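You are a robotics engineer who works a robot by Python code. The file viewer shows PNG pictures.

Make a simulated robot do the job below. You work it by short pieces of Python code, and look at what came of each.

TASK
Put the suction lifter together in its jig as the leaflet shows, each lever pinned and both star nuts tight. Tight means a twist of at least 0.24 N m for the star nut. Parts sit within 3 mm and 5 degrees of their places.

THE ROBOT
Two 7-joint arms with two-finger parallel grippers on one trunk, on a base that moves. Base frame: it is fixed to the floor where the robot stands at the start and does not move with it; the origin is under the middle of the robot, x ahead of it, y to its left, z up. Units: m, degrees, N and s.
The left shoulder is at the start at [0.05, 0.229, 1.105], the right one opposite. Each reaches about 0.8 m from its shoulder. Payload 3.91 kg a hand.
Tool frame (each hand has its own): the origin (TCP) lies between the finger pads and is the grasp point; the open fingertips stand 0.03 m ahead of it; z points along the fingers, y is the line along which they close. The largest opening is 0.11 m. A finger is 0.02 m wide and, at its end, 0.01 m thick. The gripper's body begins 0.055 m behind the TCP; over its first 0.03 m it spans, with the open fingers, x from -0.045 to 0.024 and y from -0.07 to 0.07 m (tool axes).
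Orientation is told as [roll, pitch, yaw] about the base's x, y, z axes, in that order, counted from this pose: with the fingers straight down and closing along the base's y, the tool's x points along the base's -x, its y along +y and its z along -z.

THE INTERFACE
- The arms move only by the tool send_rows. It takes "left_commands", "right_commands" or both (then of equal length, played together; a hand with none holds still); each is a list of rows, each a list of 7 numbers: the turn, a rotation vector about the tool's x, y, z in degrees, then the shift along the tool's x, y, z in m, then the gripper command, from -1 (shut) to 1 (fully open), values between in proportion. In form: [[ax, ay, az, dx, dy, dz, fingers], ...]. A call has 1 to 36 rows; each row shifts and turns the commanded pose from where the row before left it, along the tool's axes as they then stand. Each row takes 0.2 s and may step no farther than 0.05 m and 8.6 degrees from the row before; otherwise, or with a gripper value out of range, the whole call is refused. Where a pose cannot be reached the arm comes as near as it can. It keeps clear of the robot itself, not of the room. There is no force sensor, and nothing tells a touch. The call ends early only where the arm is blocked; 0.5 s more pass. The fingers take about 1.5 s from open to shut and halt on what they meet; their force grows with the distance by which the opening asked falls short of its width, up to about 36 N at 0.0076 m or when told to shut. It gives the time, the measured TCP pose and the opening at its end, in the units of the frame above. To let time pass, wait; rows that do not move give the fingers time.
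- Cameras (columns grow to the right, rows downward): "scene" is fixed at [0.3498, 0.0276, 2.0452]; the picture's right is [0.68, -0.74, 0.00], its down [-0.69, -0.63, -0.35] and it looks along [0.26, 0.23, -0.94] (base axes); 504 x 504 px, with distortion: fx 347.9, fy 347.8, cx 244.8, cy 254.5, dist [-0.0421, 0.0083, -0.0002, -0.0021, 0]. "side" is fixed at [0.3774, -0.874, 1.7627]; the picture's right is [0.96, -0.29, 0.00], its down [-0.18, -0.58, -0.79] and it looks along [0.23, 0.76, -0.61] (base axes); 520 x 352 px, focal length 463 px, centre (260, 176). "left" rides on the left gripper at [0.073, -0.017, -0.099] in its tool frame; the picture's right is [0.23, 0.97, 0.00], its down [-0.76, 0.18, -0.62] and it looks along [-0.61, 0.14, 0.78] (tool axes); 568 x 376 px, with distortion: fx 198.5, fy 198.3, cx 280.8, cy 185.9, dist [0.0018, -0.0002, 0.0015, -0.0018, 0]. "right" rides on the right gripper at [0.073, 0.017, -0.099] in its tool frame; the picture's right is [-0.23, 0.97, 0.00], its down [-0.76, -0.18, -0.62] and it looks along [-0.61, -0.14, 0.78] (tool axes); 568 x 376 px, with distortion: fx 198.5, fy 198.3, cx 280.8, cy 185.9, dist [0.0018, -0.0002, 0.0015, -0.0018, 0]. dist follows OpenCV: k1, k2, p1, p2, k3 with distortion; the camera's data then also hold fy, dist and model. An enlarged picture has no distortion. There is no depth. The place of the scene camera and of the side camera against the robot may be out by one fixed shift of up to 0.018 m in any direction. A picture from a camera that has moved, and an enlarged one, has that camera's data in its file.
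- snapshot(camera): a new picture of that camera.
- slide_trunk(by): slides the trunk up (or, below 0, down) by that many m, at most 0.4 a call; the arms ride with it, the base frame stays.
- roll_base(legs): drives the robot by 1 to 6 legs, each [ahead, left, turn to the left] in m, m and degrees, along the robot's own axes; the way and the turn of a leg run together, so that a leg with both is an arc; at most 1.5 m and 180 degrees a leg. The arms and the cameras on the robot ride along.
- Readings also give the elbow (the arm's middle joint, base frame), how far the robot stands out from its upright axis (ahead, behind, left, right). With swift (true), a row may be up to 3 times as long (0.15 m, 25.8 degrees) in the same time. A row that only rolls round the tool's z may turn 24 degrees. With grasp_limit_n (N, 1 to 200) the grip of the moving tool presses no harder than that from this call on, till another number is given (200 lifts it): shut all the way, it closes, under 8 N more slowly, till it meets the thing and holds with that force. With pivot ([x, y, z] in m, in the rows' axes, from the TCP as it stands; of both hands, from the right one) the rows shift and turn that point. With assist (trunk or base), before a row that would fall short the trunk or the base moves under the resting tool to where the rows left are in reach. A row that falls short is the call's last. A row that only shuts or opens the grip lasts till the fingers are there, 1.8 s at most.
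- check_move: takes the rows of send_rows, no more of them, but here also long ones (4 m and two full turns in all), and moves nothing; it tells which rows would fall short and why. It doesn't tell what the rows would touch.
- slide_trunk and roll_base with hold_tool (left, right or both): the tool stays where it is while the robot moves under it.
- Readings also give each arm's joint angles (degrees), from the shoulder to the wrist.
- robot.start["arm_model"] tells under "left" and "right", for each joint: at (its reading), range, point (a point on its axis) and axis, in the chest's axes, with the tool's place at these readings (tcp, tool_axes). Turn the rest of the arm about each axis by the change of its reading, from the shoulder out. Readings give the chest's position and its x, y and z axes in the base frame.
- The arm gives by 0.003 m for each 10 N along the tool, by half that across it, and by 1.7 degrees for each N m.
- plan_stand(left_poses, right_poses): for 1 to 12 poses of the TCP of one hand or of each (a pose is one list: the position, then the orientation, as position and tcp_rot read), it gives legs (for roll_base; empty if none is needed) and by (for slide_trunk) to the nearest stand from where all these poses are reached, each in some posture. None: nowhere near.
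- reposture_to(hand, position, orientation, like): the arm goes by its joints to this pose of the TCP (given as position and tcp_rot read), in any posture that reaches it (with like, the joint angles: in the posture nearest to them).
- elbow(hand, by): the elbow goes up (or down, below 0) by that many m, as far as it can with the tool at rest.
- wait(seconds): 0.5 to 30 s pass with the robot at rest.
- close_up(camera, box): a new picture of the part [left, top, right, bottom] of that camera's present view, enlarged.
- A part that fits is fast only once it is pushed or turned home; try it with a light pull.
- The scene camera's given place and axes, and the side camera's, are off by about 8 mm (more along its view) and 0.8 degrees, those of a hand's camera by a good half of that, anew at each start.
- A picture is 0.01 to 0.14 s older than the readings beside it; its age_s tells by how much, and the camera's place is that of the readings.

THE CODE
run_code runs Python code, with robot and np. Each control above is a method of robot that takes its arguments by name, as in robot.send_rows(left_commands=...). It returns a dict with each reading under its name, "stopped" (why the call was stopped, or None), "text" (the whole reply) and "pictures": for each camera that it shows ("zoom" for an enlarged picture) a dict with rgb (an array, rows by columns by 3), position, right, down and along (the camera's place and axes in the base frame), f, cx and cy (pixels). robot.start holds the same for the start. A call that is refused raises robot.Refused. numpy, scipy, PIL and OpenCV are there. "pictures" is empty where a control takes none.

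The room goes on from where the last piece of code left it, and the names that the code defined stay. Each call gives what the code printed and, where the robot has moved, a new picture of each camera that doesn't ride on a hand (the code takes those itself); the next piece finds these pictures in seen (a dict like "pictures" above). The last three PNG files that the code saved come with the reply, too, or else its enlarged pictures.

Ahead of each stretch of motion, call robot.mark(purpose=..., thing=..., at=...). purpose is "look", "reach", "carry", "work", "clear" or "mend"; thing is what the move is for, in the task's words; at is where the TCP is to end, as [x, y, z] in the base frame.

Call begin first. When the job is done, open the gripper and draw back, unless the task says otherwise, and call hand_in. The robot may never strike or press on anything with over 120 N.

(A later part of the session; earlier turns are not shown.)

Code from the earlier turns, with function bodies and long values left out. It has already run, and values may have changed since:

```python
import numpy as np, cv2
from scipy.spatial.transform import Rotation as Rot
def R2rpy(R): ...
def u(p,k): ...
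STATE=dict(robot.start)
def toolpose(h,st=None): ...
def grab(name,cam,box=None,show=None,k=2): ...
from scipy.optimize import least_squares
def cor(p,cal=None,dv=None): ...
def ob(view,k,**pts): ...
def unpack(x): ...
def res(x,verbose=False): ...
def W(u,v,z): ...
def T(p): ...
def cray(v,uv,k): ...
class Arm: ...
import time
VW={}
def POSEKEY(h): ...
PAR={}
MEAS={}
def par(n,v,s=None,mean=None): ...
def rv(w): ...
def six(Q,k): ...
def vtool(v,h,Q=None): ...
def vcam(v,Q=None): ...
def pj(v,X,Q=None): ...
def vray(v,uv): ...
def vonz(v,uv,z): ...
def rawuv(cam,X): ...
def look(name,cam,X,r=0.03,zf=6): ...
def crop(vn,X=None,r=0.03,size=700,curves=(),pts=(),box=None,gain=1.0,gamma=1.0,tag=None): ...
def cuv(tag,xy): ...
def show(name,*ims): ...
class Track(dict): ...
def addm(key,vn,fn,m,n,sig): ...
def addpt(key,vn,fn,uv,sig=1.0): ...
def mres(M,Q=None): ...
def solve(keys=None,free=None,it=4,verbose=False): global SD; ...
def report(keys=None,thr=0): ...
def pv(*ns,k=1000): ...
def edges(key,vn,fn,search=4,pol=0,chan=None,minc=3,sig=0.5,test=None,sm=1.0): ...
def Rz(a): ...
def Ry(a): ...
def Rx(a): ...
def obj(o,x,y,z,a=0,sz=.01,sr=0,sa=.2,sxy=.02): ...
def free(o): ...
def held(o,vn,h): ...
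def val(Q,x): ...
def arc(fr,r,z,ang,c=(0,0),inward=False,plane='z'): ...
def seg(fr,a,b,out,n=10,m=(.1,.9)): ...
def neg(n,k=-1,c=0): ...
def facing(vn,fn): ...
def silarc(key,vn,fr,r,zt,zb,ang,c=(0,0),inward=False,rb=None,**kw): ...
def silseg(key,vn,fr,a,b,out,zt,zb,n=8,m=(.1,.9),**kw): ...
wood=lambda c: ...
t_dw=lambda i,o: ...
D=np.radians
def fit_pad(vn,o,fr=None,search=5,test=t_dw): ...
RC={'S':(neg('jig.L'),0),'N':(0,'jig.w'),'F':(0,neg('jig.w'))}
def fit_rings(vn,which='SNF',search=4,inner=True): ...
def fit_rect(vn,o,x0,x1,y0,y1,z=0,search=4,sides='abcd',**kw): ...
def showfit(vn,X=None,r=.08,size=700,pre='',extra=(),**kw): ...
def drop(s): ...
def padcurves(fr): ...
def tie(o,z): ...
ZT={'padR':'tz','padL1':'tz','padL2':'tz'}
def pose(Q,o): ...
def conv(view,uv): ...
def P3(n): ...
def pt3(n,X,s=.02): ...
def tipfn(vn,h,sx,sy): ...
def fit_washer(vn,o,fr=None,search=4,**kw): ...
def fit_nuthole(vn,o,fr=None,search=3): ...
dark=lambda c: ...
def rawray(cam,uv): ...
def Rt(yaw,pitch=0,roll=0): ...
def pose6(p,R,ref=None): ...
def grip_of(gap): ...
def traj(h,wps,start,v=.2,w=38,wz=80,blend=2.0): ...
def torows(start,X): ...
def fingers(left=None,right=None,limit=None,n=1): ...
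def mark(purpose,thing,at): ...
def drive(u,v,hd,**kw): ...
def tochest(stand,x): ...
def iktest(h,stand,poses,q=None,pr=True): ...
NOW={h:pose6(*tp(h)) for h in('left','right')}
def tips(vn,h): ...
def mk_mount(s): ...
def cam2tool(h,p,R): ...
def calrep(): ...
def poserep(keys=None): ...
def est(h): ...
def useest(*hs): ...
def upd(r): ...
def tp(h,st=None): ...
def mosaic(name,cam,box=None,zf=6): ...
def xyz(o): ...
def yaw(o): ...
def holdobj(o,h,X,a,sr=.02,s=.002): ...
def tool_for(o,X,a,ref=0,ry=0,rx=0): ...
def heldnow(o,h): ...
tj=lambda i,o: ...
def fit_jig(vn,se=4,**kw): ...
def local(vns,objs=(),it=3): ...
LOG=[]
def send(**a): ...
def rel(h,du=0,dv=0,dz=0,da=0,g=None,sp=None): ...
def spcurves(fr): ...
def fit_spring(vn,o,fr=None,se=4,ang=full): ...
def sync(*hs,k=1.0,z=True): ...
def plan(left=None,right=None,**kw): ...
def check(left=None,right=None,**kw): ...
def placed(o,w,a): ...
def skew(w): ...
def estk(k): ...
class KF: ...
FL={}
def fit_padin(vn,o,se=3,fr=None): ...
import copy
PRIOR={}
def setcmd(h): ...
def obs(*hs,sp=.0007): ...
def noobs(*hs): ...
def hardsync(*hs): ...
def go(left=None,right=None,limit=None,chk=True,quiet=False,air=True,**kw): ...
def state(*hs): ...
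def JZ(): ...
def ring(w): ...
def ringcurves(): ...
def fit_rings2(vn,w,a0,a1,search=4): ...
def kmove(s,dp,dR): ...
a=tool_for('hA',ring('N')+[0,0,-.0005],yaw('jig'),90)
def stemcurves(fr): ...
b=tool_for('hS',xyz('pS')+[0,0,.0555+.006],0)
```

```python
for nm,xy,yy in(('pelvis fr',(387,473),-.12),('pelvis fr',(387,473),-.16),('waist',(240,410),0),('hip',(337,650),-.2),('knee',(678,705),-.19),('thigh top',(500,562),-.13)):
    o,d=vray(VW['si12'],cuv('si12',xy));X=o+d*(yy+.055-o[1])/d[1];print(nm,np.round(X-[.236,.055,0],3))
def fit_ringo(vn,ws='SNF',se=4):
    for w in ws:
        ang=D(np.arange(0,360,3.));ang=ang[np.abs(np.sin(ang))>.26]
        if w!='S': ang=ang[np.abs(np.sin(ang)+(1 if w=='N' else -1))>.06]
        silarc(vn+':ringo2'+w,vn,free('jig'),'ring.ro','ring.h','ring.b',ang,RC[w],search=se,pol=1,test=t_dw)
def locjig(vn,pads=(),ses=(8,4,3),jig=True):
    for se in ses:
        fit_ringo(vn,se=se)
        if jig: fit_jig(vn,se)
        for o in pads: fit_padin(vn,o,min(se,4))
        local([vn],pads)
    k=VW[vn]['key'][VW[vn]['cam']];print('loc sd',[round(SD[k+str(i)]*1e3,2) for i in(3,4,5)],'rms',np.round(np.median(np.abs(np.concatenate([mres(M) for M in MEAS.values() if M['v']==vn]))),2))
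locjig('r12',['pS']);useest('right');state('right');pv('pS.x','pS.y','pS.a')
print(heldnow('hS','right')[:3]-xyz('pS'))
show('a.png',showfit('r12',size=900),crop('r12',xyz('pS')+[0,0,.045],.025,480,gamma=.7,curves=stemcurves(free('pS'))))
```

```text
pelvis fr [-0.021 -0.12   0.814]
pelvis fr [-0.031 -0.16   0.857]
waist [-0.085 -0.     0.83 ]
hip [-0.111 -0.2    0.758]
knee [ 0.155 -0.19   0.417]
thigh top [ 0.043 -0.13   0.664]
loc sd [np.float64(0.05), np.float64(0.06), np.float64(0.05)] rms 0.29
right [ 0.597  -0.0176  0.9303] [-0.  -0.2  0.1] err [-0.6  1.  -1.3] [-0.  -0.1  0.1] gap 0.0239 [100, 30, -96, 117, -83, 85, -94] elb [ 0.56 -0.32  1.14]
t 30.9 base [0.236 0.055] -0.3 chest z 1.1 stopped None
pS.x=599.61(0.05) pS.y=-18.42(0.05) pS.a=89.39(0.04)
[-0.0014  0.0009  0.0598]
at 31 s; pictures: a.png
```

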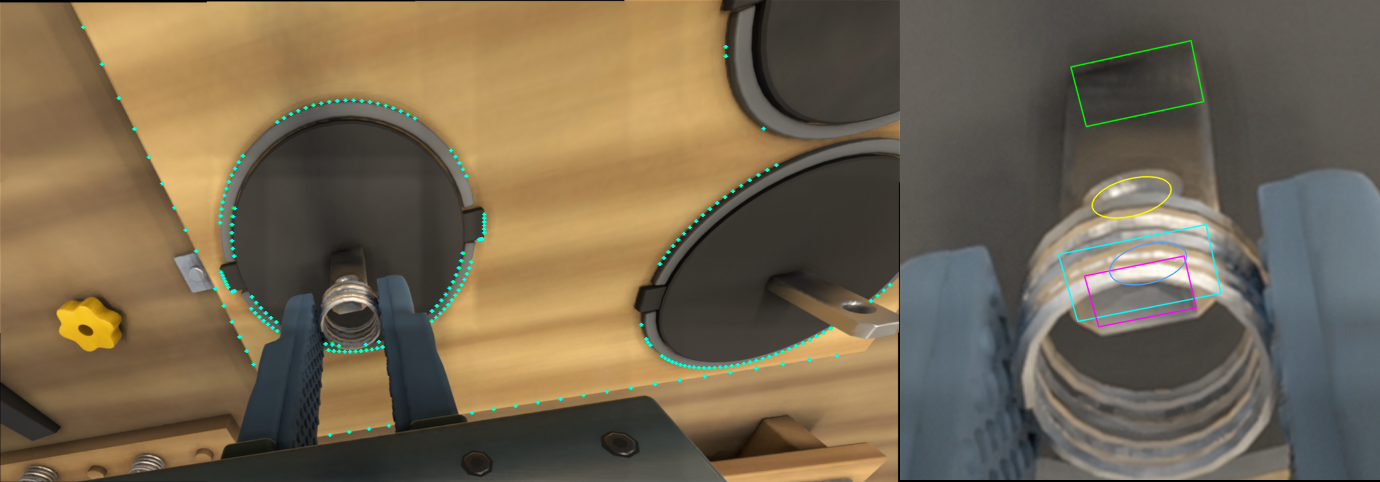

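```python
obs('right',sp=.0004)
b=tool_for('hS',xyz('pS')+[0,0,.0068],0)
go(right=[[b[0],b[1],NOW['right'][2]-.002,0,0,0,None,.012],[b[0],b[1],b[2]+.04,0,0,0,None,.03],[b[0],b[1],b[2]+.005,0,0,0,None,.07],list(b)+[None,.02]],blend=1,air=False)
mosaic('r13','right',[180,20,400,240],4)
show('a.png',crop('r13',size=600,curves=stemcurves(free('pS'))+spcurves(held('hS','r13','right')),gamma=.8))
print(heldnow('hS','right')[:3]-xyz('pS'))
```

```text
right [ 0.5991 -0.0189  0.8782] [-0.  -0.1  0.2] err [ 0.6 -0.5  0.9] [-0.  -0.1  0.2] gap 0.0239 [94, 29, -100, 117, -91, 81, -94] elb [ 0.56 -0.31  1.12]
t 32.8 base [0.236 0.055] -0.3 chest z 1.1 stopped None
[ 0.0007 -0.0004  0.0077]
at 33 s; pictures: scene, side, a.png
```

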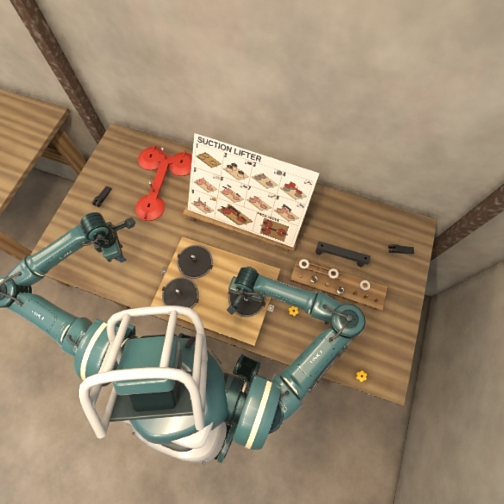

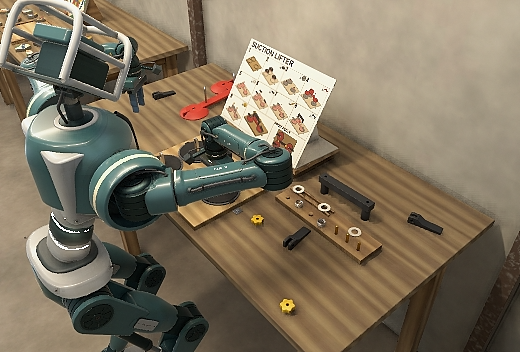

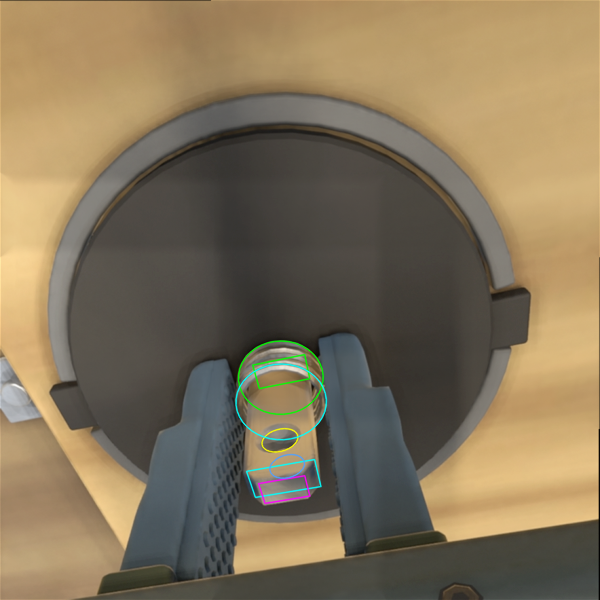

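```python
SPA=D(np.r_[np.arange(130,231,8),np.arange(-40,41,8)])
def spring_fetch(o,dest,tag,yw=0):
    mark('clear','spring',[*NOW['right'][:2],.935]);fingers(right=grip_of(.034))
    b=xyz(o);mark('reach','spring',[b[0],b[1],b[2]+.0325])
    r=go(right=[[None,None,.94],[b[0]-.01,b[1]+.02,.935,0,0,0],[b[0],b[1],b[2]+.06,0,0,0],[b[0],b[1],b[2]+.0325,0,0,0,None,.05]])
    if r is None or r['stopped']: return
    fingers(right=-1,limit=14)
    if not .021<STATE['right_finger_gap']<.026: return
    drop(':hS');holdobj('hS','right',b,0,sr=0,s=.001);PAR['hS.rx']=PAR['hS.ry']=PAR['hS.y']=PAR['hS.a']=0
    mosaic(tag+'g','right',[230,120,350,230],6)
    for se in(8,5,3):
        fit_spring(tag+'g','hS',held('hS',tag+'g','right'),se,SPA);solve([k for k in MEAS if ':hS' in k],free=lambda n:n in('hS.x',))
    pv('hS.x','hS.y','hS.z')
    t=tool_for('hS',xyz(dest)+[0,0,.0555+.007],yw);mark('carry','spring',t)
    r=go(right=[[None,None,b[2]+.05,None,None,None,None,.08],[b[0]-.04,b[1]+.03,.95],[t[0],t[1]-.02,.955,yw,0,0],[t[0],t[1],t[2]+.012,yw,0,0],list(t)+[None,.03]])
    if r is None: return
    mosaic(tag,'right',[30,0,540,250],4);locjig(tag,[dest]);useest('right');pv(dest+'.x',dest+'.y',dest+'.a')
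    print('offset',heldnow('hS','right')[:3]-xyz(dest))
    show('a.png',showfit(tag,size=900),crop(tag,xyz(dest)+[0,0,.05],.025,440,gamma=.7,curves=stemcurves(free(dest))+spcurves(held('hS',tag,'right'))))
spring_fetch('s2','pF','r14')
```

```text
gaps 0.0401 0.0339 t 33.4 None
right [ 0.7459 -0.2241  0.8662] [ 0.  -0.1  0.1] err [ 1.6 -0.6 -0.9] [ 0.  -0.1  0.1] gap 0.0339 [90, 48, -98, 88, -90, 82, -141] elb [ 0.5 -0.4  1.1]
t 36.5 base [0.236 0.055] -0.3 chest z 1.1046 stopped None
gaps 0.0401 0.0238 t 37.5 None
hS.x=-2.01(0.03) hS.y=0.00(0.00) hS.z=-31.50(0.00)
right [0.668  0.2064 0.9313] [ 0.  -0.1  0.1] err [-0.6  0.1 -0. ] [ 0.  -0.1  0.1] gap 0.0238 [95, -15, -94, 62, -83, 88, -104] elb [ 0.58 -0.08  1.13]
t 41.4 base [0.236 0.055] -0.3 chest z 1.1047 stopped None
loc sd [np.float64(0.07), np.float64(0.04), np.float64(0.05)] rms 0.2
pF.x=666.64(0.06) pF.y=206.05(0.04) pF.a=89.67(0.04)
offset [-0.0001  0.0008  0.0617]
at 41 s; pictures: scene, side, a.png
```

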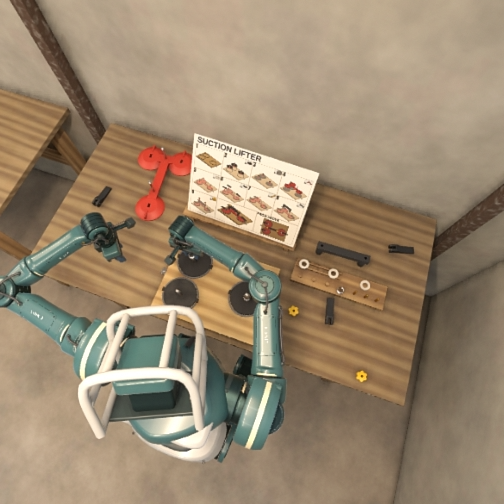

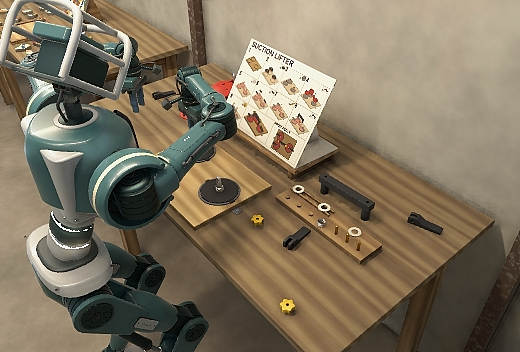

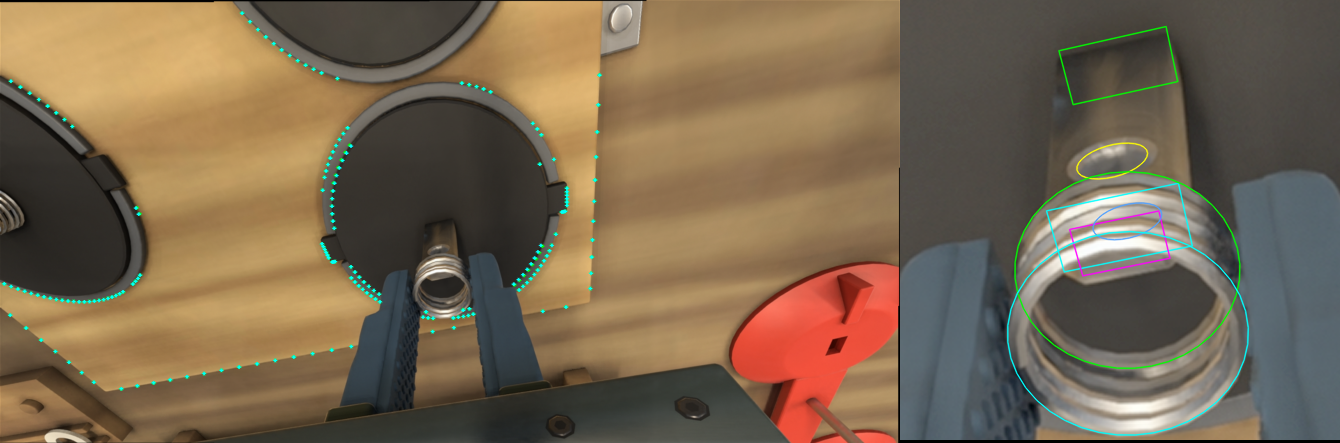

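```python
def spring_down(dest,yw=0):
    obs('right',sp=.0004)
    b=tool_for('hS',xyz(dest)+[0,0,.0063],yw)
    r=go(right=[[b[0],b[1],NOW['right'][2]-.003,yw,0,0,None,.015],[b[0],b[1],b[2]+.04,None,0,0,None,.03],[b[0],b[1],b[2]+.005,None,0,0,None,.07],list(b)+[None,.02]],blend=1,air=False)
    mosaic('tmp','right',[220,100,360,240],4)
    show('b.png',crop('tmp',size=400,curves=spcurves(held('hS','tmp','right')),gamma=.8))
    e=heldnow('hS','right')[:3]-xyz(dest);print(e);return r is not None and not r['stopped'] and e[2]<.0085
spring_down('pF')
```

```text
right [0.6697 0.2062 0.8763] [ 0.  -0.1  0.1] err [1.1 0.2 1.2] [ 0.  -0.1  0.1] gap 0.0238 [90, -15, -98, 62, -87, 83, -104] elb [ 0.58 -0.08  1.1 ]
t 43.3 base [0.236 0.055] -0.3 chest z 1.1048 stopped None
[0.0011 0.0002 0.0075]
at 43 s; pictures: scene, side, b.png
```

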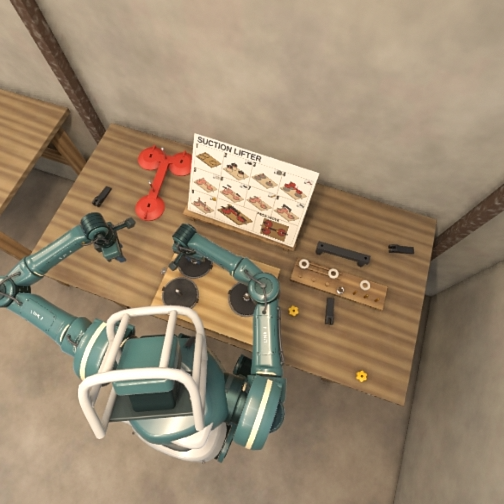

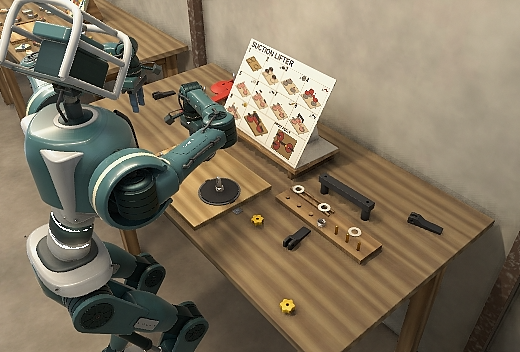

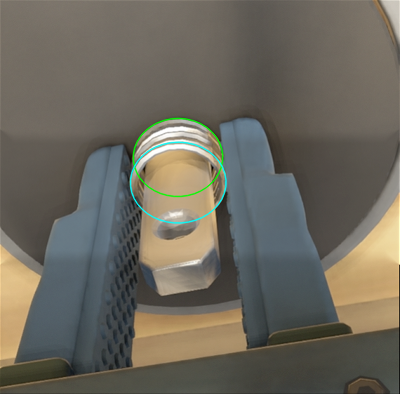

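```python
print(xyz('s3'))
spring_fetch('s3','pN','r15')
```

```text
[ 0.7364 -0.3229  0.8346]
gaps 0.0401 0.0337 t 43.9 None
right [ 0.7372 -0.3217  0.8671] [-0.  -0.   0.1] err [ 0.8  1.1 -0. ] [-0.  -0.   0.1] gap 0.0337 [90, 58, -98, 84, -89, 81, -155] elb [ 0.46 -0.43  1.1 ]
t 48.4 base [0.236 0.055] -0.3 chest z 1.1065 stopped None
gaps 0.0401 0.0238 t 49.4 None
hS.x=-0.10(0.04) hS.y=0.00(0.00) hS.z=-32.53(0.00)
right [0.5313 0.2051 0.9334] [ 0.  -0.1  0.1] err [-2.3 -2.4  1. ] [ 0.  -0.1  0.1] gap 0.0236 [98, -13, -93, 91, -82, 85, -77] elb [ 0.58 -0.09  1.15]
t 53.9 base [0.236 0.055] -0.3 chest z 1.1049 stopped None
loc sd [np.float64(0.07), np.float64(0.05), np.float64(0.06)] rms 0.29
pN.x=533.43(0.05) pN.y=207.56(0.04) pN.a=90.26(0.04)
offset [-0.0017 -0.0016  0.0636]
at 54 s; pictures: scene, side, a.png
```

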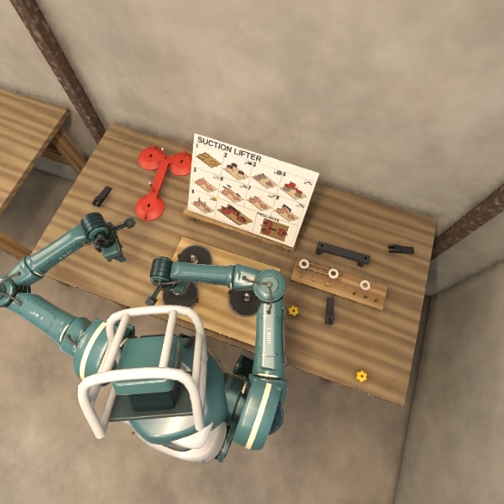

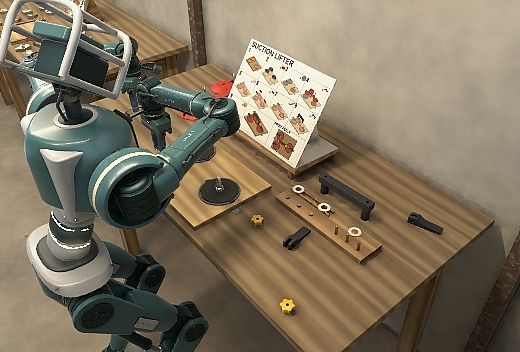

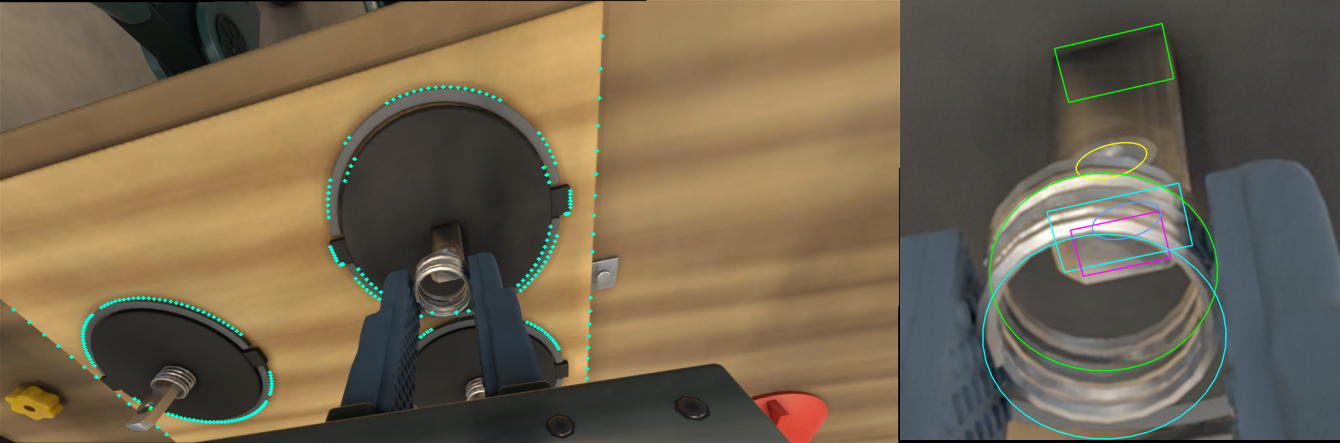

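```python
drop(':hS')
for se in(14,8,4):
    fr=held('hS','r15','right');edges('r15:hS',"r15",arc(fr,'sp.r','sp.h',D(np.arange(-50,51,5))),search=se,pol=-1,sig=.8)
    solve(['r15:hS'],free=lambda n:n in('hS.x',))
pv('hS.x');report(['r15:hS'])
show('a.png',crop('r15g',size=450,curves=spcurves(held('hS','r15g','right'))),crop('r15',xyz('pN')+[0,0,.065],.025,450,gamma=.7,curves=spcurves(held('hS','r15','right'))),crop('r14',xyz('pF')+[0,0,.065],.025,450,gamma=.7))
```

```text
hS.x=-2.29(0.06)
   r15:hS 21 med 0.34 mean 0.15
at 54 s; pictures: a.png
```

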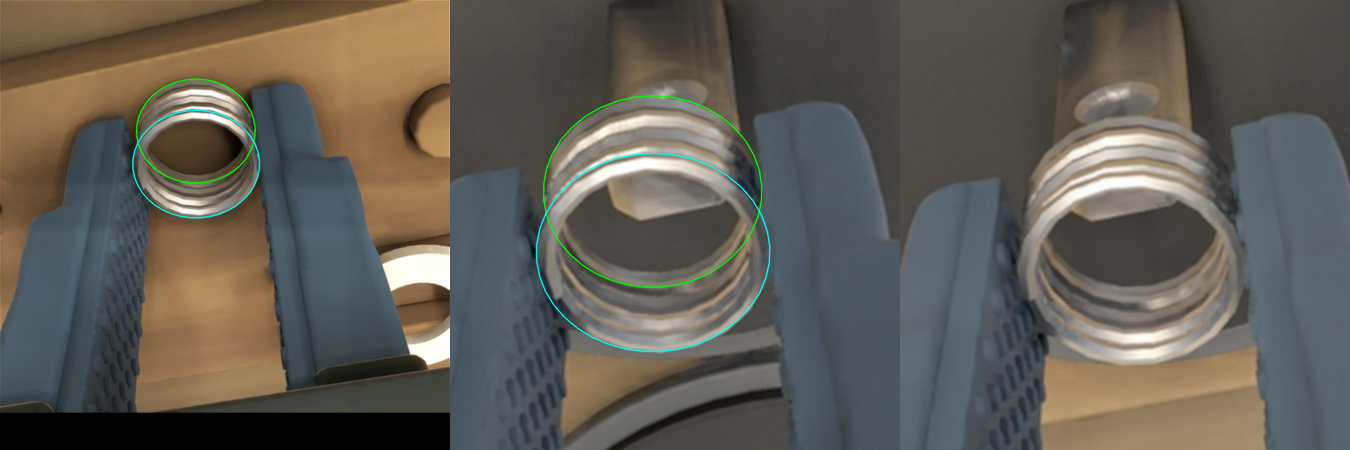

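```python
spring_down('pN')
```

```text
right [0.5377 0.2091 0.8777] [ 0.  -0.2  0.1] err [2.  1.5 1.5] [ 0.  -0.2  0.1] gap 0.0229 [94, -14, -99, 89, -86, 80, -78] elb [ 0.58 -0.09  1.12]
t 56.3 base [0.236 0.055] -0.3 chest z 1.1035 stopped None
[0.0021 0.0015 0.0078]
at 56 s; pictures: scene, side, b.png
```

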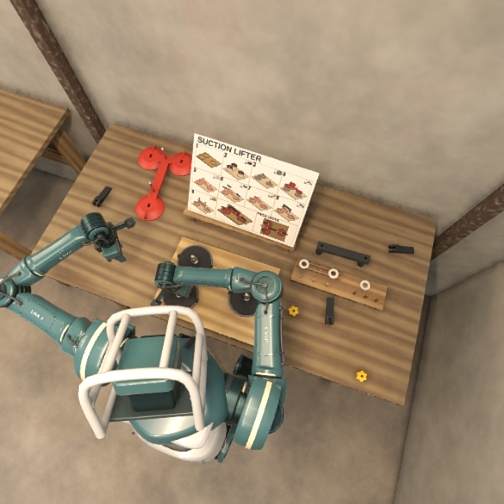

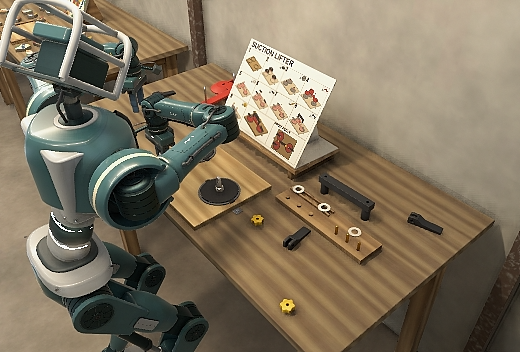

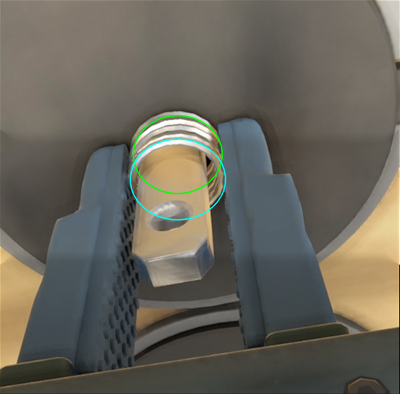

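```python
def track(h,t0=0,t1=1e9,skip=()):
    p=np.zeros(3);R=np.eye(3);S=[]
    for L_ in LOG:
        if not t0<L_['t']<=t1: continue
        dp,dR=L_['rel'][h];p=p+R@dp;R=R@dR
        if L_['t'] not in skip: S.append((L_['t'],p,R,*estk('%s@%.2f_'%(h,L_['t'])),np.linalg.norm(dp),L_['n']))
    R0_=S[0][4]@S[0][2].T;p0=S[0][3]-R0_@S[0][1]
    def f(x):
        B=rv(x[3:])@R0_;return np.array([np.r_[(s[3]-(p0+x[:3]+B@s[1]))*1e3,np.degrees(Rot.from_matrix(s[4]@(B@s[2]).T).as_rotvec())*5] for s in S])
    x=least_squares(lambda x:f(x).ravel(),np.zeros(6),x_scale=1e-3).x
    for s,e in zip(S,f(x)): print(h,s[0],'len %.3f n %d'%(s[5],s[6]),np.round(s[3],3),np.round(e[:3],1),np.round(e[3:]/5,2))
track('right',15);track('left',15,31)
show('a.png',np.zeros((8,8,3),np.uint8))
```

```text
right 15.2 len 0.000 n 1 [ 0.599 -0.018  0.881] [ 0.1 -0.2  0.2] [-0.23  0.23 -0.06]
right 19.2 len 0.214 n 17 [ 0.745 -0.176  0.907] [ 1.6 -2.3  0.9] [-0.    0.18 -0.03]
right 20.7 len 0.039 n 5 [ 0.743 -0.173  0.869] [-0.4 -0.5  1.5] [-0.28 -0.04 -0.12]
right 22.4 len 0.000 n 1 [ 0.743 -0.173  0.868] [-0.8 -1.2  0.5] [ 0.07  0.07 -0.02]
right 26.5 len 0.085 n 18 [ 0.699 -0.159  0.939] [-0.5  0.5  0.3] [ 0.12  0.11 -0.02]
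right 27.7 len 0.000 n 5 [ 0.699 -0.159  0.939] [-0.6  0.6  0.4] [ 0.12  0.1  -0.02]
right 28.5 len 0.000 n 1 [ 0.699 -0.159  0.939] [-0.6  0.5  0.3] [ 0.12  0.11 -0.02]
right 30.9 len 0.174 n 10 [ 0.597 -0.018  0.93 ] [-0.9  0.6 -0.6] [ 0.02 -0.06 -0.07]
right 32.8 len 0.053 n 8 [ 0.599 -0.019  0.878] [ 0.  -0.4  0.8] [ 0.08 -0.05 -0.07]
right 33.4 len 0.000 n 1 [ 0.599 -0.019  0.878] [-0.1 -0.4  0.8] [ 0.09 -0.05 -0.06]
right 36.5 len 0.252 n 14 [ 0.746 -0.224  0.866] [ 0.8 -0.6 -0.7] [-0.02  0.   -0.01]
right 37.5 len 0.000 n 1 [ 0.746 -0.224  0.866] [ 0.8 -0.5 -0.8] [-0.03 -0.04  0.  ]
right 41.4 len 0.441 n 18 [0.669 0.207 0.931] [-0.2  0.4 -1.6] [ 0.11 -0.04  0.05]
right 43.3 len 0.056 n 8 [0.67  0.206 0.876] [ 0.9  0.4 -0.3] [-0.02 -0.07  0.  ]
right 43.9 len 0.000 n 1 [0.669 0.206 0.876] [-0.1  0.7 -1.1] [-0.03 -0.05 -0.03]
right 48.4 len 0.533 n 21 [ 0.737 -0.322  0.867] [ 0.5  1.4 -0.8] [ 0.02 -0.02 -0.02]
right 49.4 len 0.000 n 1 [ 0.738 -0.322  0.867] [ 0.8  0.8 -0.7] [ 0.02 -0.03  0.  ]
right 53.9 len 0.571 n 21 [0.532 0.206 0.933] [-1.6 -0.7 -0.3] [ 0.03 -0.08  0.08]
right 56.3 len 0.057 n 9 [0.538 0.209 0.878] [0.5 0.9 1.1] [ 0.06 -0.24  0.07]
left 15.2 len 0.000 n 1 [0.665 0.205 0.883] [-1.9  0.2 -0.4] [ 0.29  0.28 -0.23]
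left 19.2 len 0.513 n 17 [0.516 0.693 0.921] [ 0.2 -0.  -3.2] [ 0.05  0.29 -0.02]
left 20.7 len 0.055 n 5 [0.519 0.692 0.87 ] [ 1.3 -0.5  0.6] [-0.08 -0.05  0.11]
left 22.4 len 0.000 n 1 [0.519 0.692 0.87 ] [ 1.7 -0.5  0.5] [-0.1  -0.05  0.09]
left 26.5 len 0.488 n 18 [0.532 0.205 0.9  ] [-0.3 -0.8  0.5] [ 0.28 -0.02  0.23]
left 27.7 len 0.013 n 5 [0.533 0.206 0.888] [ 0.2 -0.4  1.6] [ 0.28 -0.06  0.38]
left 28.5 len 0.000 n 1 [0.534 0.206 0.886] [0.5 0.2 0.2] [ 0.1  -0.02  0.08]
left 30.9 len 0.239 n 10 [0.578 0.423 0.98 ] [-1.6  1.8  0.2] [ 0.01 -0.24  0.12]
at 56 s; pictures: a.png
```

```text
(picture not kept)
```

```python
def kmove(s,dp,dR):
    d=s.R@dp;s.p=s.p+d;s.R=s.R@dR;F=np.eye(6);F[:3,3:]=-skew(d);L=np.linalg.norm(d);a=Rot.from_matrix(dR).magnitude()
    s.P=F@s.P@F.T+np.diag([(.00008+.0006*L+.0001*a)**2]*3+[D(.005+.03*L+.01*a)**2]*3)
KF.move=kmove
def refilter(h,t0,skip=(),sp=.001):
    f=None
    for L_ in LOG:
        if L_['t']<t0: continue
        k='%s@%.2f_'%(h,L_['t'])
        if f is None: f=KF(*estk(k));continue
        f.move(*L_['rel'][h]);PRIOR[h]=copy.deepcopy(f)
        if L_['t'] not in skip and np.linalg.norm(L_['rel'][h][0])>0: f.meas(*estk(k),sp=sp)
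    FL[h]=f;setcmd(h)
refilter('right',15);refilter('left',15)
mark('clear','spring',[.62,-.22,.98]);fingers(right=grip_of(.036))
go(right=[[None,None,.94],[.62,-.22,.98,-20,0,0]])
mosaic('sc16','scene',[150,230,290,345]);mosaic('si16','side',[140,130,250,215])
obj('body',1.0505,.496,.8194,7);ZT['body']='tz'
for n_,v_,s_ in(('b.L',.225,.001),('b.w',.067,.001),('b.r',.059,.002),('b.e',.002,.002),('b.h',.021,.002),('b.sx',.008,.001),('b.sy',.0045,.001),('b.bw',.016,.002),('b.bb',.01,.005),('b.stud',.092,.003),('b.s',.16,.002)): par(n_,v_,s_)
BC={'S':(neg('b.L'),0),'N':(0,'b.w'),'F':(0,neg('b.w'))}
def bodycurves(fr):
    p,R=fr(PAR);q=PAR;sq=np.array([[1,1],[1,-1],[-1,-1],[-1,1],[1,1]]);a=np.linspace(0,2*np.pi,60);C=[]
    for w,c in BC.items():
        c=np.array([val(q,c[0]),val(q,c[1])]);C+=[np.c_[c+q['b.r']*np.c_[np.cos(a),np.sin(a)],0*a+q['b.e']],np.c_[c+sq*[q['b.sx'],q['b.sy']],[q['b.h']]*5]]
    C+=[np.c_[[-.105,0]+sq*[.08,q['b.bw']],[q['b.h']]*5]]+[np.array([[x,0,q['b.h']],[x,0,q['b.stud']]]) for x in(0,-q['b.s'])]
    return [c@R.T+p for c in C]
red=lambda c:(c[:,0]>1.75*c[:,1])&(c[:,0]>70)
def fit_body(vn,o,fr=None,se=4,ws='SNF',slots=True):
    fr=fr or free(o);k=vn+':'+o;n=0
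    for w in ws:
        c=BC[w];n+=silarc(k+':rim'+w,vn,fr,'b.r','b.e',0,D(np.arange(0,360,5)),c,search=se,pol=-1,chan=[.5,-.5,0],minc=3,test=lambda i,o:red(i)&~red(o)&(o[:,0]>=o[:,1]-4))
        if slots:
            for nm,a,b,out in(('a',(-1,-1),(1,-1),(0,1)),('b',(-1,1),(1,1),(0,-1)),('c',(-1,-1),(-1,1),(1,0)),('d',(1,-1),(1,1),(-1,0))):
                e=lambda s,c=c:(lambda Q:val(Q,c[0])+s[0]*Q['b.sx'],lambda Q:val(Q,c[1])+s[1]*Q['b.sy'],'b.h')
                n+=edges(k+':slot'+w+nm,vn,seg(fr,e(a),e(b),(*out,0),5,(.25,.75)),search=min(se,6),pol=-1,chan=[1,0,0],minc=4,test=lambda i,o:red(i)&(i[:,0]>150))
    return n
for se in(8,4,3):
    for vn in('sc0','si0','l0','r14'): fit_body(vn,'body',se=se)
    solve([k for k in MEAS if ':body' in k],free=lambda n:n.split('.')[0] in('b','body'))
report([k for k in MEAS if ':body' in k],thr=.6);pv('body.x','body.y','body.a','b.L','b.w','b.r','b.e','b.h','b.sx','b.sy')
show('a.png',showfit('sc0',[.95,.485,.84],.2,700,':body',bodycurves(free('body'))),crop('sc16',size=800))
```

```text
gaps 0.0401 0.0362 t 56.9 None
right [ 0.6212 -0.2196  0.9788] [-19.7   0.4  -0.1] err [ 1.2  0.4 -1.2] [ 0.3  0.4 -0.1] gap 0.0362 [102, 64, -92, 118, -81, 96, -107] elb [ 0.43 -0.45  1.14]
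t 60.3 base [0.236 0.055] -0.3 chest z 1.105 stopped None
   sc0:body:rimSb 33 med 1.00 mean 1.00
   sc0:body:rimFb 22 med 0.65 mean 0.91
   si0:body:rimSb 25 med 1.05 mean -0.05
   si0:body:rimNb 12 med 0.85 mean -0.53
   l0:body:rimSb 24 med 0.74 mean 0.28
   l0:body:rimNb 11 med 0.88 mean -0.24
   l0:body:slotNb 5 med 0.63 mean -0.61
   l0:body:slotNd 5 med 0.65 mean -0.64
   l0:body:rimFt 9 med 3.08 mean -2.24
   l0:body:slotFd 5 med 0.68 mean -0.66
   r14:body:rimSb 28 med 1.63 mean -1.22
   r14:body:rimNb 12 med 1.41 mean -1.22
   r14:body:slotSb 5 med 0.83 mean 0.83
body.x=1047.01(0.06) body.y=493.52(0.06) body.a=6.87(0.01) b.L=225.49(0.06) b.w=67.04(0.05) b.r=57.87(0.05) b.e=3.11(0.11) b.h=19.69(0.06) b.sx=8.55(0.04) b.sy=4.53(0.04)
at 60 s; pictures: scene, side, a.png
```

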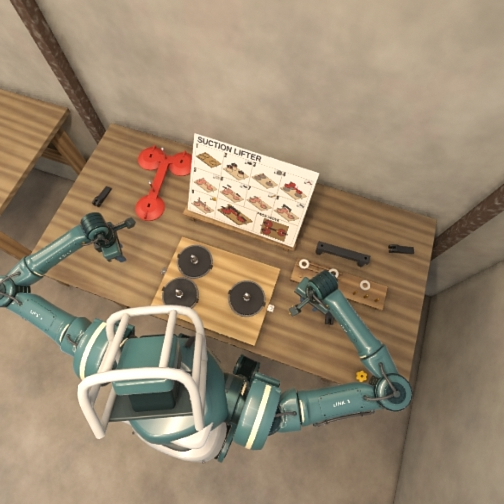

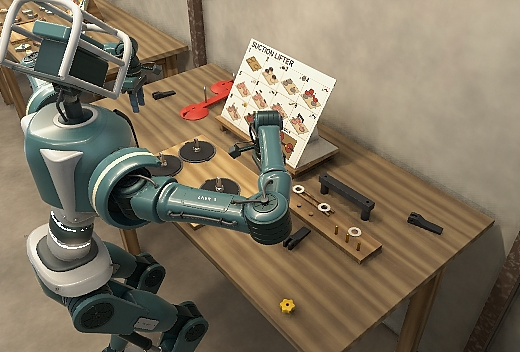

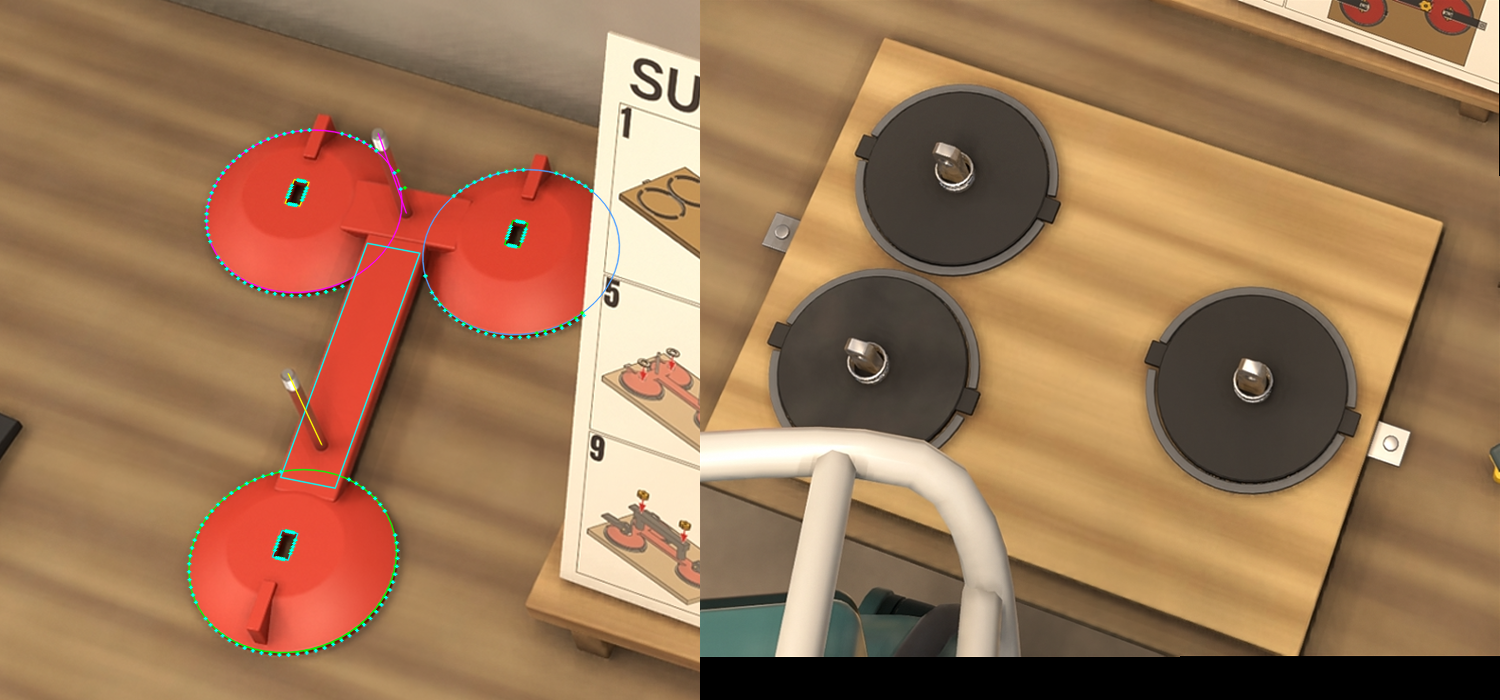

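```python
drop(':hS');drop(':hA');drop('r12:pS');drop('r14:pF');drop('r15:pN');drop('sc7:p');drop('si7:p');drop('l10:pF');drop('l11:pF')
t0=time.time();solve(it=2);print(time.time()-t0)
for se in(4,3):
    for vn in('sc0','si0','l0','r14'): fit_body(vn,'body',se=se)
    solve(it=1)
calrep();pv('tz','jig.x','jig.y','jig.a','jig.L','jig.w','body.x','body.y','body.a','b.L','b.w','b.r','b.e','b.h','b.sx','b.sy','pad.r','c_studS.z','c_studT.z')
def fit_padtabs(vn,o,se=3):
    n=fit_padin(vn,o,se);MEAS.pop(vn+':'+o+':disct',None)
for se in(4,3):
    for o in('pS','pN','pF'):
        for vn in('sc16','si16'): fit_padin(vn,o,se)
    solve([k for k in MEAS if ':p' in k and k[:4] in('sc16','si16')],free=lambda n:n[:2] in('pS','pN','pF'))
for o in('pS','pN','pF'): print(o,np.round((xyz(o)-ring(o[1]))*1e3,2),round(yaw(o),2))
print(PAR['jig.x'],ring('S'),ring('N'),ring('F'))
stB=(.32,.25,-12,1.105)
q,_=iktest('left',stB,[[.85,.49,.97,170],[.972,.485,.93,187],[.972,.485,.853,187],[.972,.485,.94,187],[.76,.47,.945,197],[.66,.36,.945,240],[.6,.132,.945,270],[.6,.132,.877,270],[.6,.132,.98,270],[.79,.67,.93,180]])
q,_=iktest('left',stB,[[.79,.67,.93,90],[.79,.67,.93,-3],[.79,.67,.93,-3,-20]])
show('a.png',showfit('sc16',size=700))
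```

```text
2.3710737228393555
scene [ 0.6604 -0.2022  0.1575] [-0.3467 12.7674  3.1671] [np.float64(0.5), np.float64(0.4), np.float64(0.5), np.float64(0.6), np.float64(0.7), np.float64(1.0)]
side [-0.1591 -0.4361  0.1243] [-7.8574 10.246   0.8793] [np.float64(0.2), np.float64(0.5), np.float64(0.4), np.float64(0.7), np.float64(0.7), np.float64(1.0)]
left [ 0.4598 -0.2631 -0.1222] [8.1903 0.0019 0.6888] [np.float64(0.8), np.float64(0.8), np.float64(0.7), np.float64(0.1), np.float64(0.5), np.float64(0.7)]
right [-0.3216 -0.3297  0.1942] [-0.921  -1.6149 -2.8718] [np.float64(0.7), np.float64(0.8), np.float64(0.7), np.float64(0.1), np.float64(0.5), np.float64(0.7)]
tz=819.30(0.87) jig.x=600.09(0.16) jig.y=206.87(0.16) jig.a=89.88(0.03) jig.L=225.12(0.14) jig.w=67.05(0.04) body.x=1046.62(0.40) body.y=493.07(0.40) body.a=6.88(0.04) b.L=225.30(0.18) b.w=67.00(0.06) b.r=57.61(0.07) b.e=3.99(0.13) b.h=20.29(0.07) b.sx=8.53(0.04) b.sy=4.54(0.03) pad.r=58.94(0.05) c_studS.z=910.59(1.69) c_studT.z=910.62(1.78)
pS [ 0.2  -0.38  0.  ] 89.44
pN [0.47 0.94 0.  ] 90.18
pF [-0.23 -0.13  0.  ] 89.67
0.6000853815337839 [ 0.5996 -0.0183  0.8373] [0.533  0.207  0.8373] [0.6671 0.2067 0.8373]
left [  0.85   0.49   0.97 170.     0.     0.  ] e 0.0/0.0 [101  62 -95  96 -84  95  36] elb [0.63 0.69 1.13]
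left [  0.972   0.485   0.93  187.      0.      0.   ] e 0.0/0.0 [ 95  42 -97  57 -85  89  33] elb [0.69 0.6  1.12]
left [  0.972   0.485   0.853 187.      0.      0.   ] e 0.0/0.0 [ 87  41 -97  55 -87  81  33] elb [0.7  0.6  1.09]
left [  0.972   0.485   0.94  187.      0.      0.   ] e 0.0/0.0 [ 95  42 -96  56 -86  91  33] elb [0.69 0.6  1.13]
left [  0.76    0.47    0.945 197.      0.      0.   ] e 0.0/0.0 [100  71 -95 119 -85  92  77] elb [0.59 0.72 1.12]
left [  0.66    0.36    0.945 240.      0.      0.   ] e 0.0/0.0 [103  55 -97 136 -82  87 153] elb [0.65 0.66 1.15]
left [  0.6     0.132   0.945 270.      0.      0.   ] e 0.1/0.1 [ 150  -16 -131  111  -19   40  167] elb [0.55 0.33 1.35]
left [  0.6     0.132   0.877 270.      0.      0.   ] e 2.0/2.0 [ 142  -22 -135  110  -25   30  171] elb [0.57 0.3  1.32]
left [  0.6     0.132   0.98  270.      0.      0.   ] e 0.0/0.1 [ 155  -14 -130  110  -14   45  163] elb [0.53 0.35 1.37]
left [  0.79   0.67   0.93 180.     0.     0.  ] e 0.0/0.1 [ 93  89 -91  99 -90  93  22] elb [0.5  0.76 1.11]
left [ 0.79  0.67  0.93 90.    0.    0.  ] e 0.0/0.0 [ 89  89 -86  99 -90  93 -68] elb [0.5  0.76 1.11]
left [ 0.79  0.67  0.93 -3.    0.    0.  ] e 0.0/0.0 [  78   89  -75   99  -90   93 -161] elb [0.5  0.76 1.11]
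left [  0.79   0.67   0.93  -3.   -20.     0.  ] e 0.0/0.0 [  72  102  -74  112  -95   68 -158] elb [0.44 0.77 1.12]
at 60 s; pictures: a.png
```

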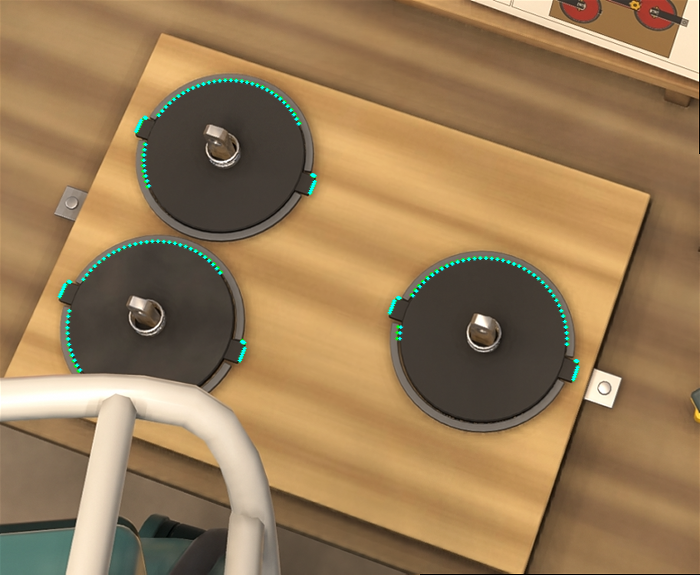

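```python
_drive=drive
def drive(u,v,hd,**kw):
    r=_drive(u,v,hd,**kw);hardsync('left','right');return r
def bodypt(x,y=0,z=0,fr=None): p,R=(fr or free('body'))(PAR);return p+R@np.array([x,y,z])
g=bodypt(-.075);print(g);mark('reach','body',[g[0],g[1],.8544])
r=drive(.32,.25,-12)
if not r['stopped']:
    go(left=[[.85,.49,.975,30,0,0,grip_of(.055)],[g[0],g[1],.955,yaw('body'),0,0],[g[0],g[1],.925,yaw('body'),0,0,None,.08]])
    mosaic('l17','left',[0,0,568,260],4)
    for se in(10,5,3): fit_body('l17','body',se=se);local(['l17'])
    report([k for k in MEAS if k[:3]=='l17'],.6);useest('left');state('left')
    show('a.png',showfit('l17',size=1200,extra=bodycurves(free('body'))))
```

```text
[0.9722 0.4841 0.8193]
t: 66.5
left_position: [0.444, 0.7581, 0.98]
left_tcp_rot: [-0.2, 0.3, 143.2]
left_finger_gap: 0.0401
left_joint angles: [101.7, 85.3, -89.3, 122.3, -82.7, 99.6, -12.0]
left_elbow: [0.1638, 0.8642, 1.1158]
right_position: [0.6318, 0.1457, 0.979]
right_tcp_rot: [-0.1, 0.4, -6.5]
right_finger_gap: 0.0362
right_joint angles: [102.4, 64.1, -92.1, 118.0, -80.7, 95.6, -106.5]
right_elbow: [0.4964, -0.1213, 1.137]
trunk travel left (down, up): [-0.326, 0.177]
robot x, y, heading: [0.1931, 0.3191, 12.8]
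left [0.7047 0.5254 0.9793] [120.3   0.3  -0.2] err [0. 0. 0.] [0. 0. 0.] gap 0.0401 [102, 85, -89, 122, -83, 100, -12] elb [0.49 0.73 1.12]
right [ 0.6388 -0.1134  0.9784] [-29.5   0.4  -0.1] err [0. 0. 0.] [0. 0. 0.] gap 0.0362 [102, 64, -92, 118, -81, 96, -106] elb [ 0.41 -0.31  1.14]
t 66.5 base [0.302 0.218] -10.2 chest z 1.1053 stopped stopped in leg 1: the robot was blocked (the scanner: something stands in the base's way); the commanded pose is now the measured one
at 66 s; pictures: scene, side
```

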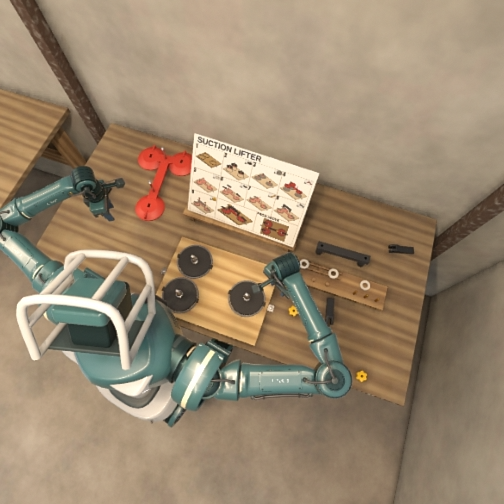

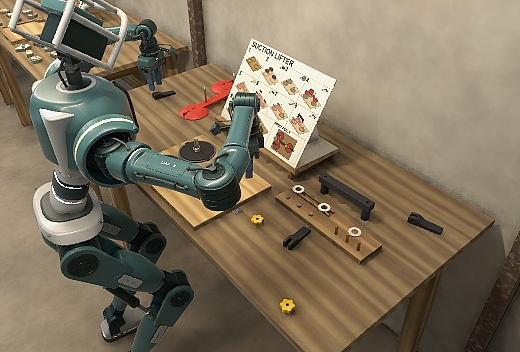

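```python
stB=(.302,.218,-10.2,1.105)
q,_=iktest('left',stB,[[.85,.49,.97,30],[.972,.484,.95,7],[.972,.484,.854,7],[.972,.484,.945,7],[.76,.47,.945,17],[.66,.36,.945,60],[.6,.132,.945,90],[.6,.132,.877,90]])
r=go(left=[[.85,.49,.975,30,0,0,grip_of(.055)],[g[0],g[1],.955,yaw('body'),0,0],[g[0],g[1],.925,yaw('body'),0,0,None,.08]])
if r:
    mosaic('l17','left',[0,0,568,260],4)
    for se in(10,5,3): fit_body('l17','body',se=se);local(['l17'])
    report([k for k in MEAS if k[:3]=='l17'],.6);useest('left');state('left')
    show('a.png',showfit('l17',size=1200,extra=bodycurves(free('body'))))
```

```text
left [ 0.85  0.49  0.97 30.    0.    0.  ] e 0.0/0.0 [ 101   60  -95   89  -85   94 -112] elb [0.6  0.66 1.14]
left [0.972 0.484 0.95  7.    0.    0.   ] e 0.1/0.1 [  96   36  -96   42  -85   92 -156] elb [0.68 0.55 1.13]
left [0.972 0.484 0.854 7.    0.    0.   ] e 0.1/0.1 [  85   35  -95   41  -87   82 -157] elb [0.68 0.55 1.08]
left [0.972 0.484 0.945 7.    0.    0.   ] e 0.1/0.1 [  95   36  -94   42  -87   92 -156] elb [0.68 0.55 1.12]
left [ 0.76   0.47   0.945 17.     0.     0.   ] e 0.0/0.0 [  99   71  -95  113  -86   92 -111] elb [0.56 0.69 1.12]
left [ 0.66   0.36   0.945 60.     0.     0.   ] e 0.0/0.0 [101  59 -95 133 -83  89 -36] elb [0.61 0.66 1.14]
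left [ 0.6    0.132  0.945 90.     0.     0.   ] e 0.0/0.0 [106  10 -98 113 -78  80  22] elb [0.69 0.41 1.19]
left [ 0.6    0.132  0.877 90.     0.     0.   ] e 0.0/0.0 [  98    8 -104  113  -87   75   24] elb [0.7  0.41 1.15]
left [0.9716 0.4849 0.9245] [ 7.  -0.1 -0. ] err [-0.6  0.8 -0.5] [ 0.1 -0.1 -0. ] gap 0.0548 [91, 36, -90, 44, -90, 91, -155] elb [0.68 0.56 1.11]
t 70.6 base [0.302 0.218] -10.2 chest z 1.1052 stopped None
left [0.9716 0.4848 0.925 ] [ 7.  -0.1 -0.1] err [-0.3  0.1  0.2] [ 0.  -0.  -0.1] gap 0.0548 [91, 36, -90, 44, -90, 91, -155] elb [0.68 0.56 1.11]
t 70.6 base [0.302 0.218] -10.2 chest z 1.1052 stopped None
at 71 s; pictures: scene, side, a.png
```

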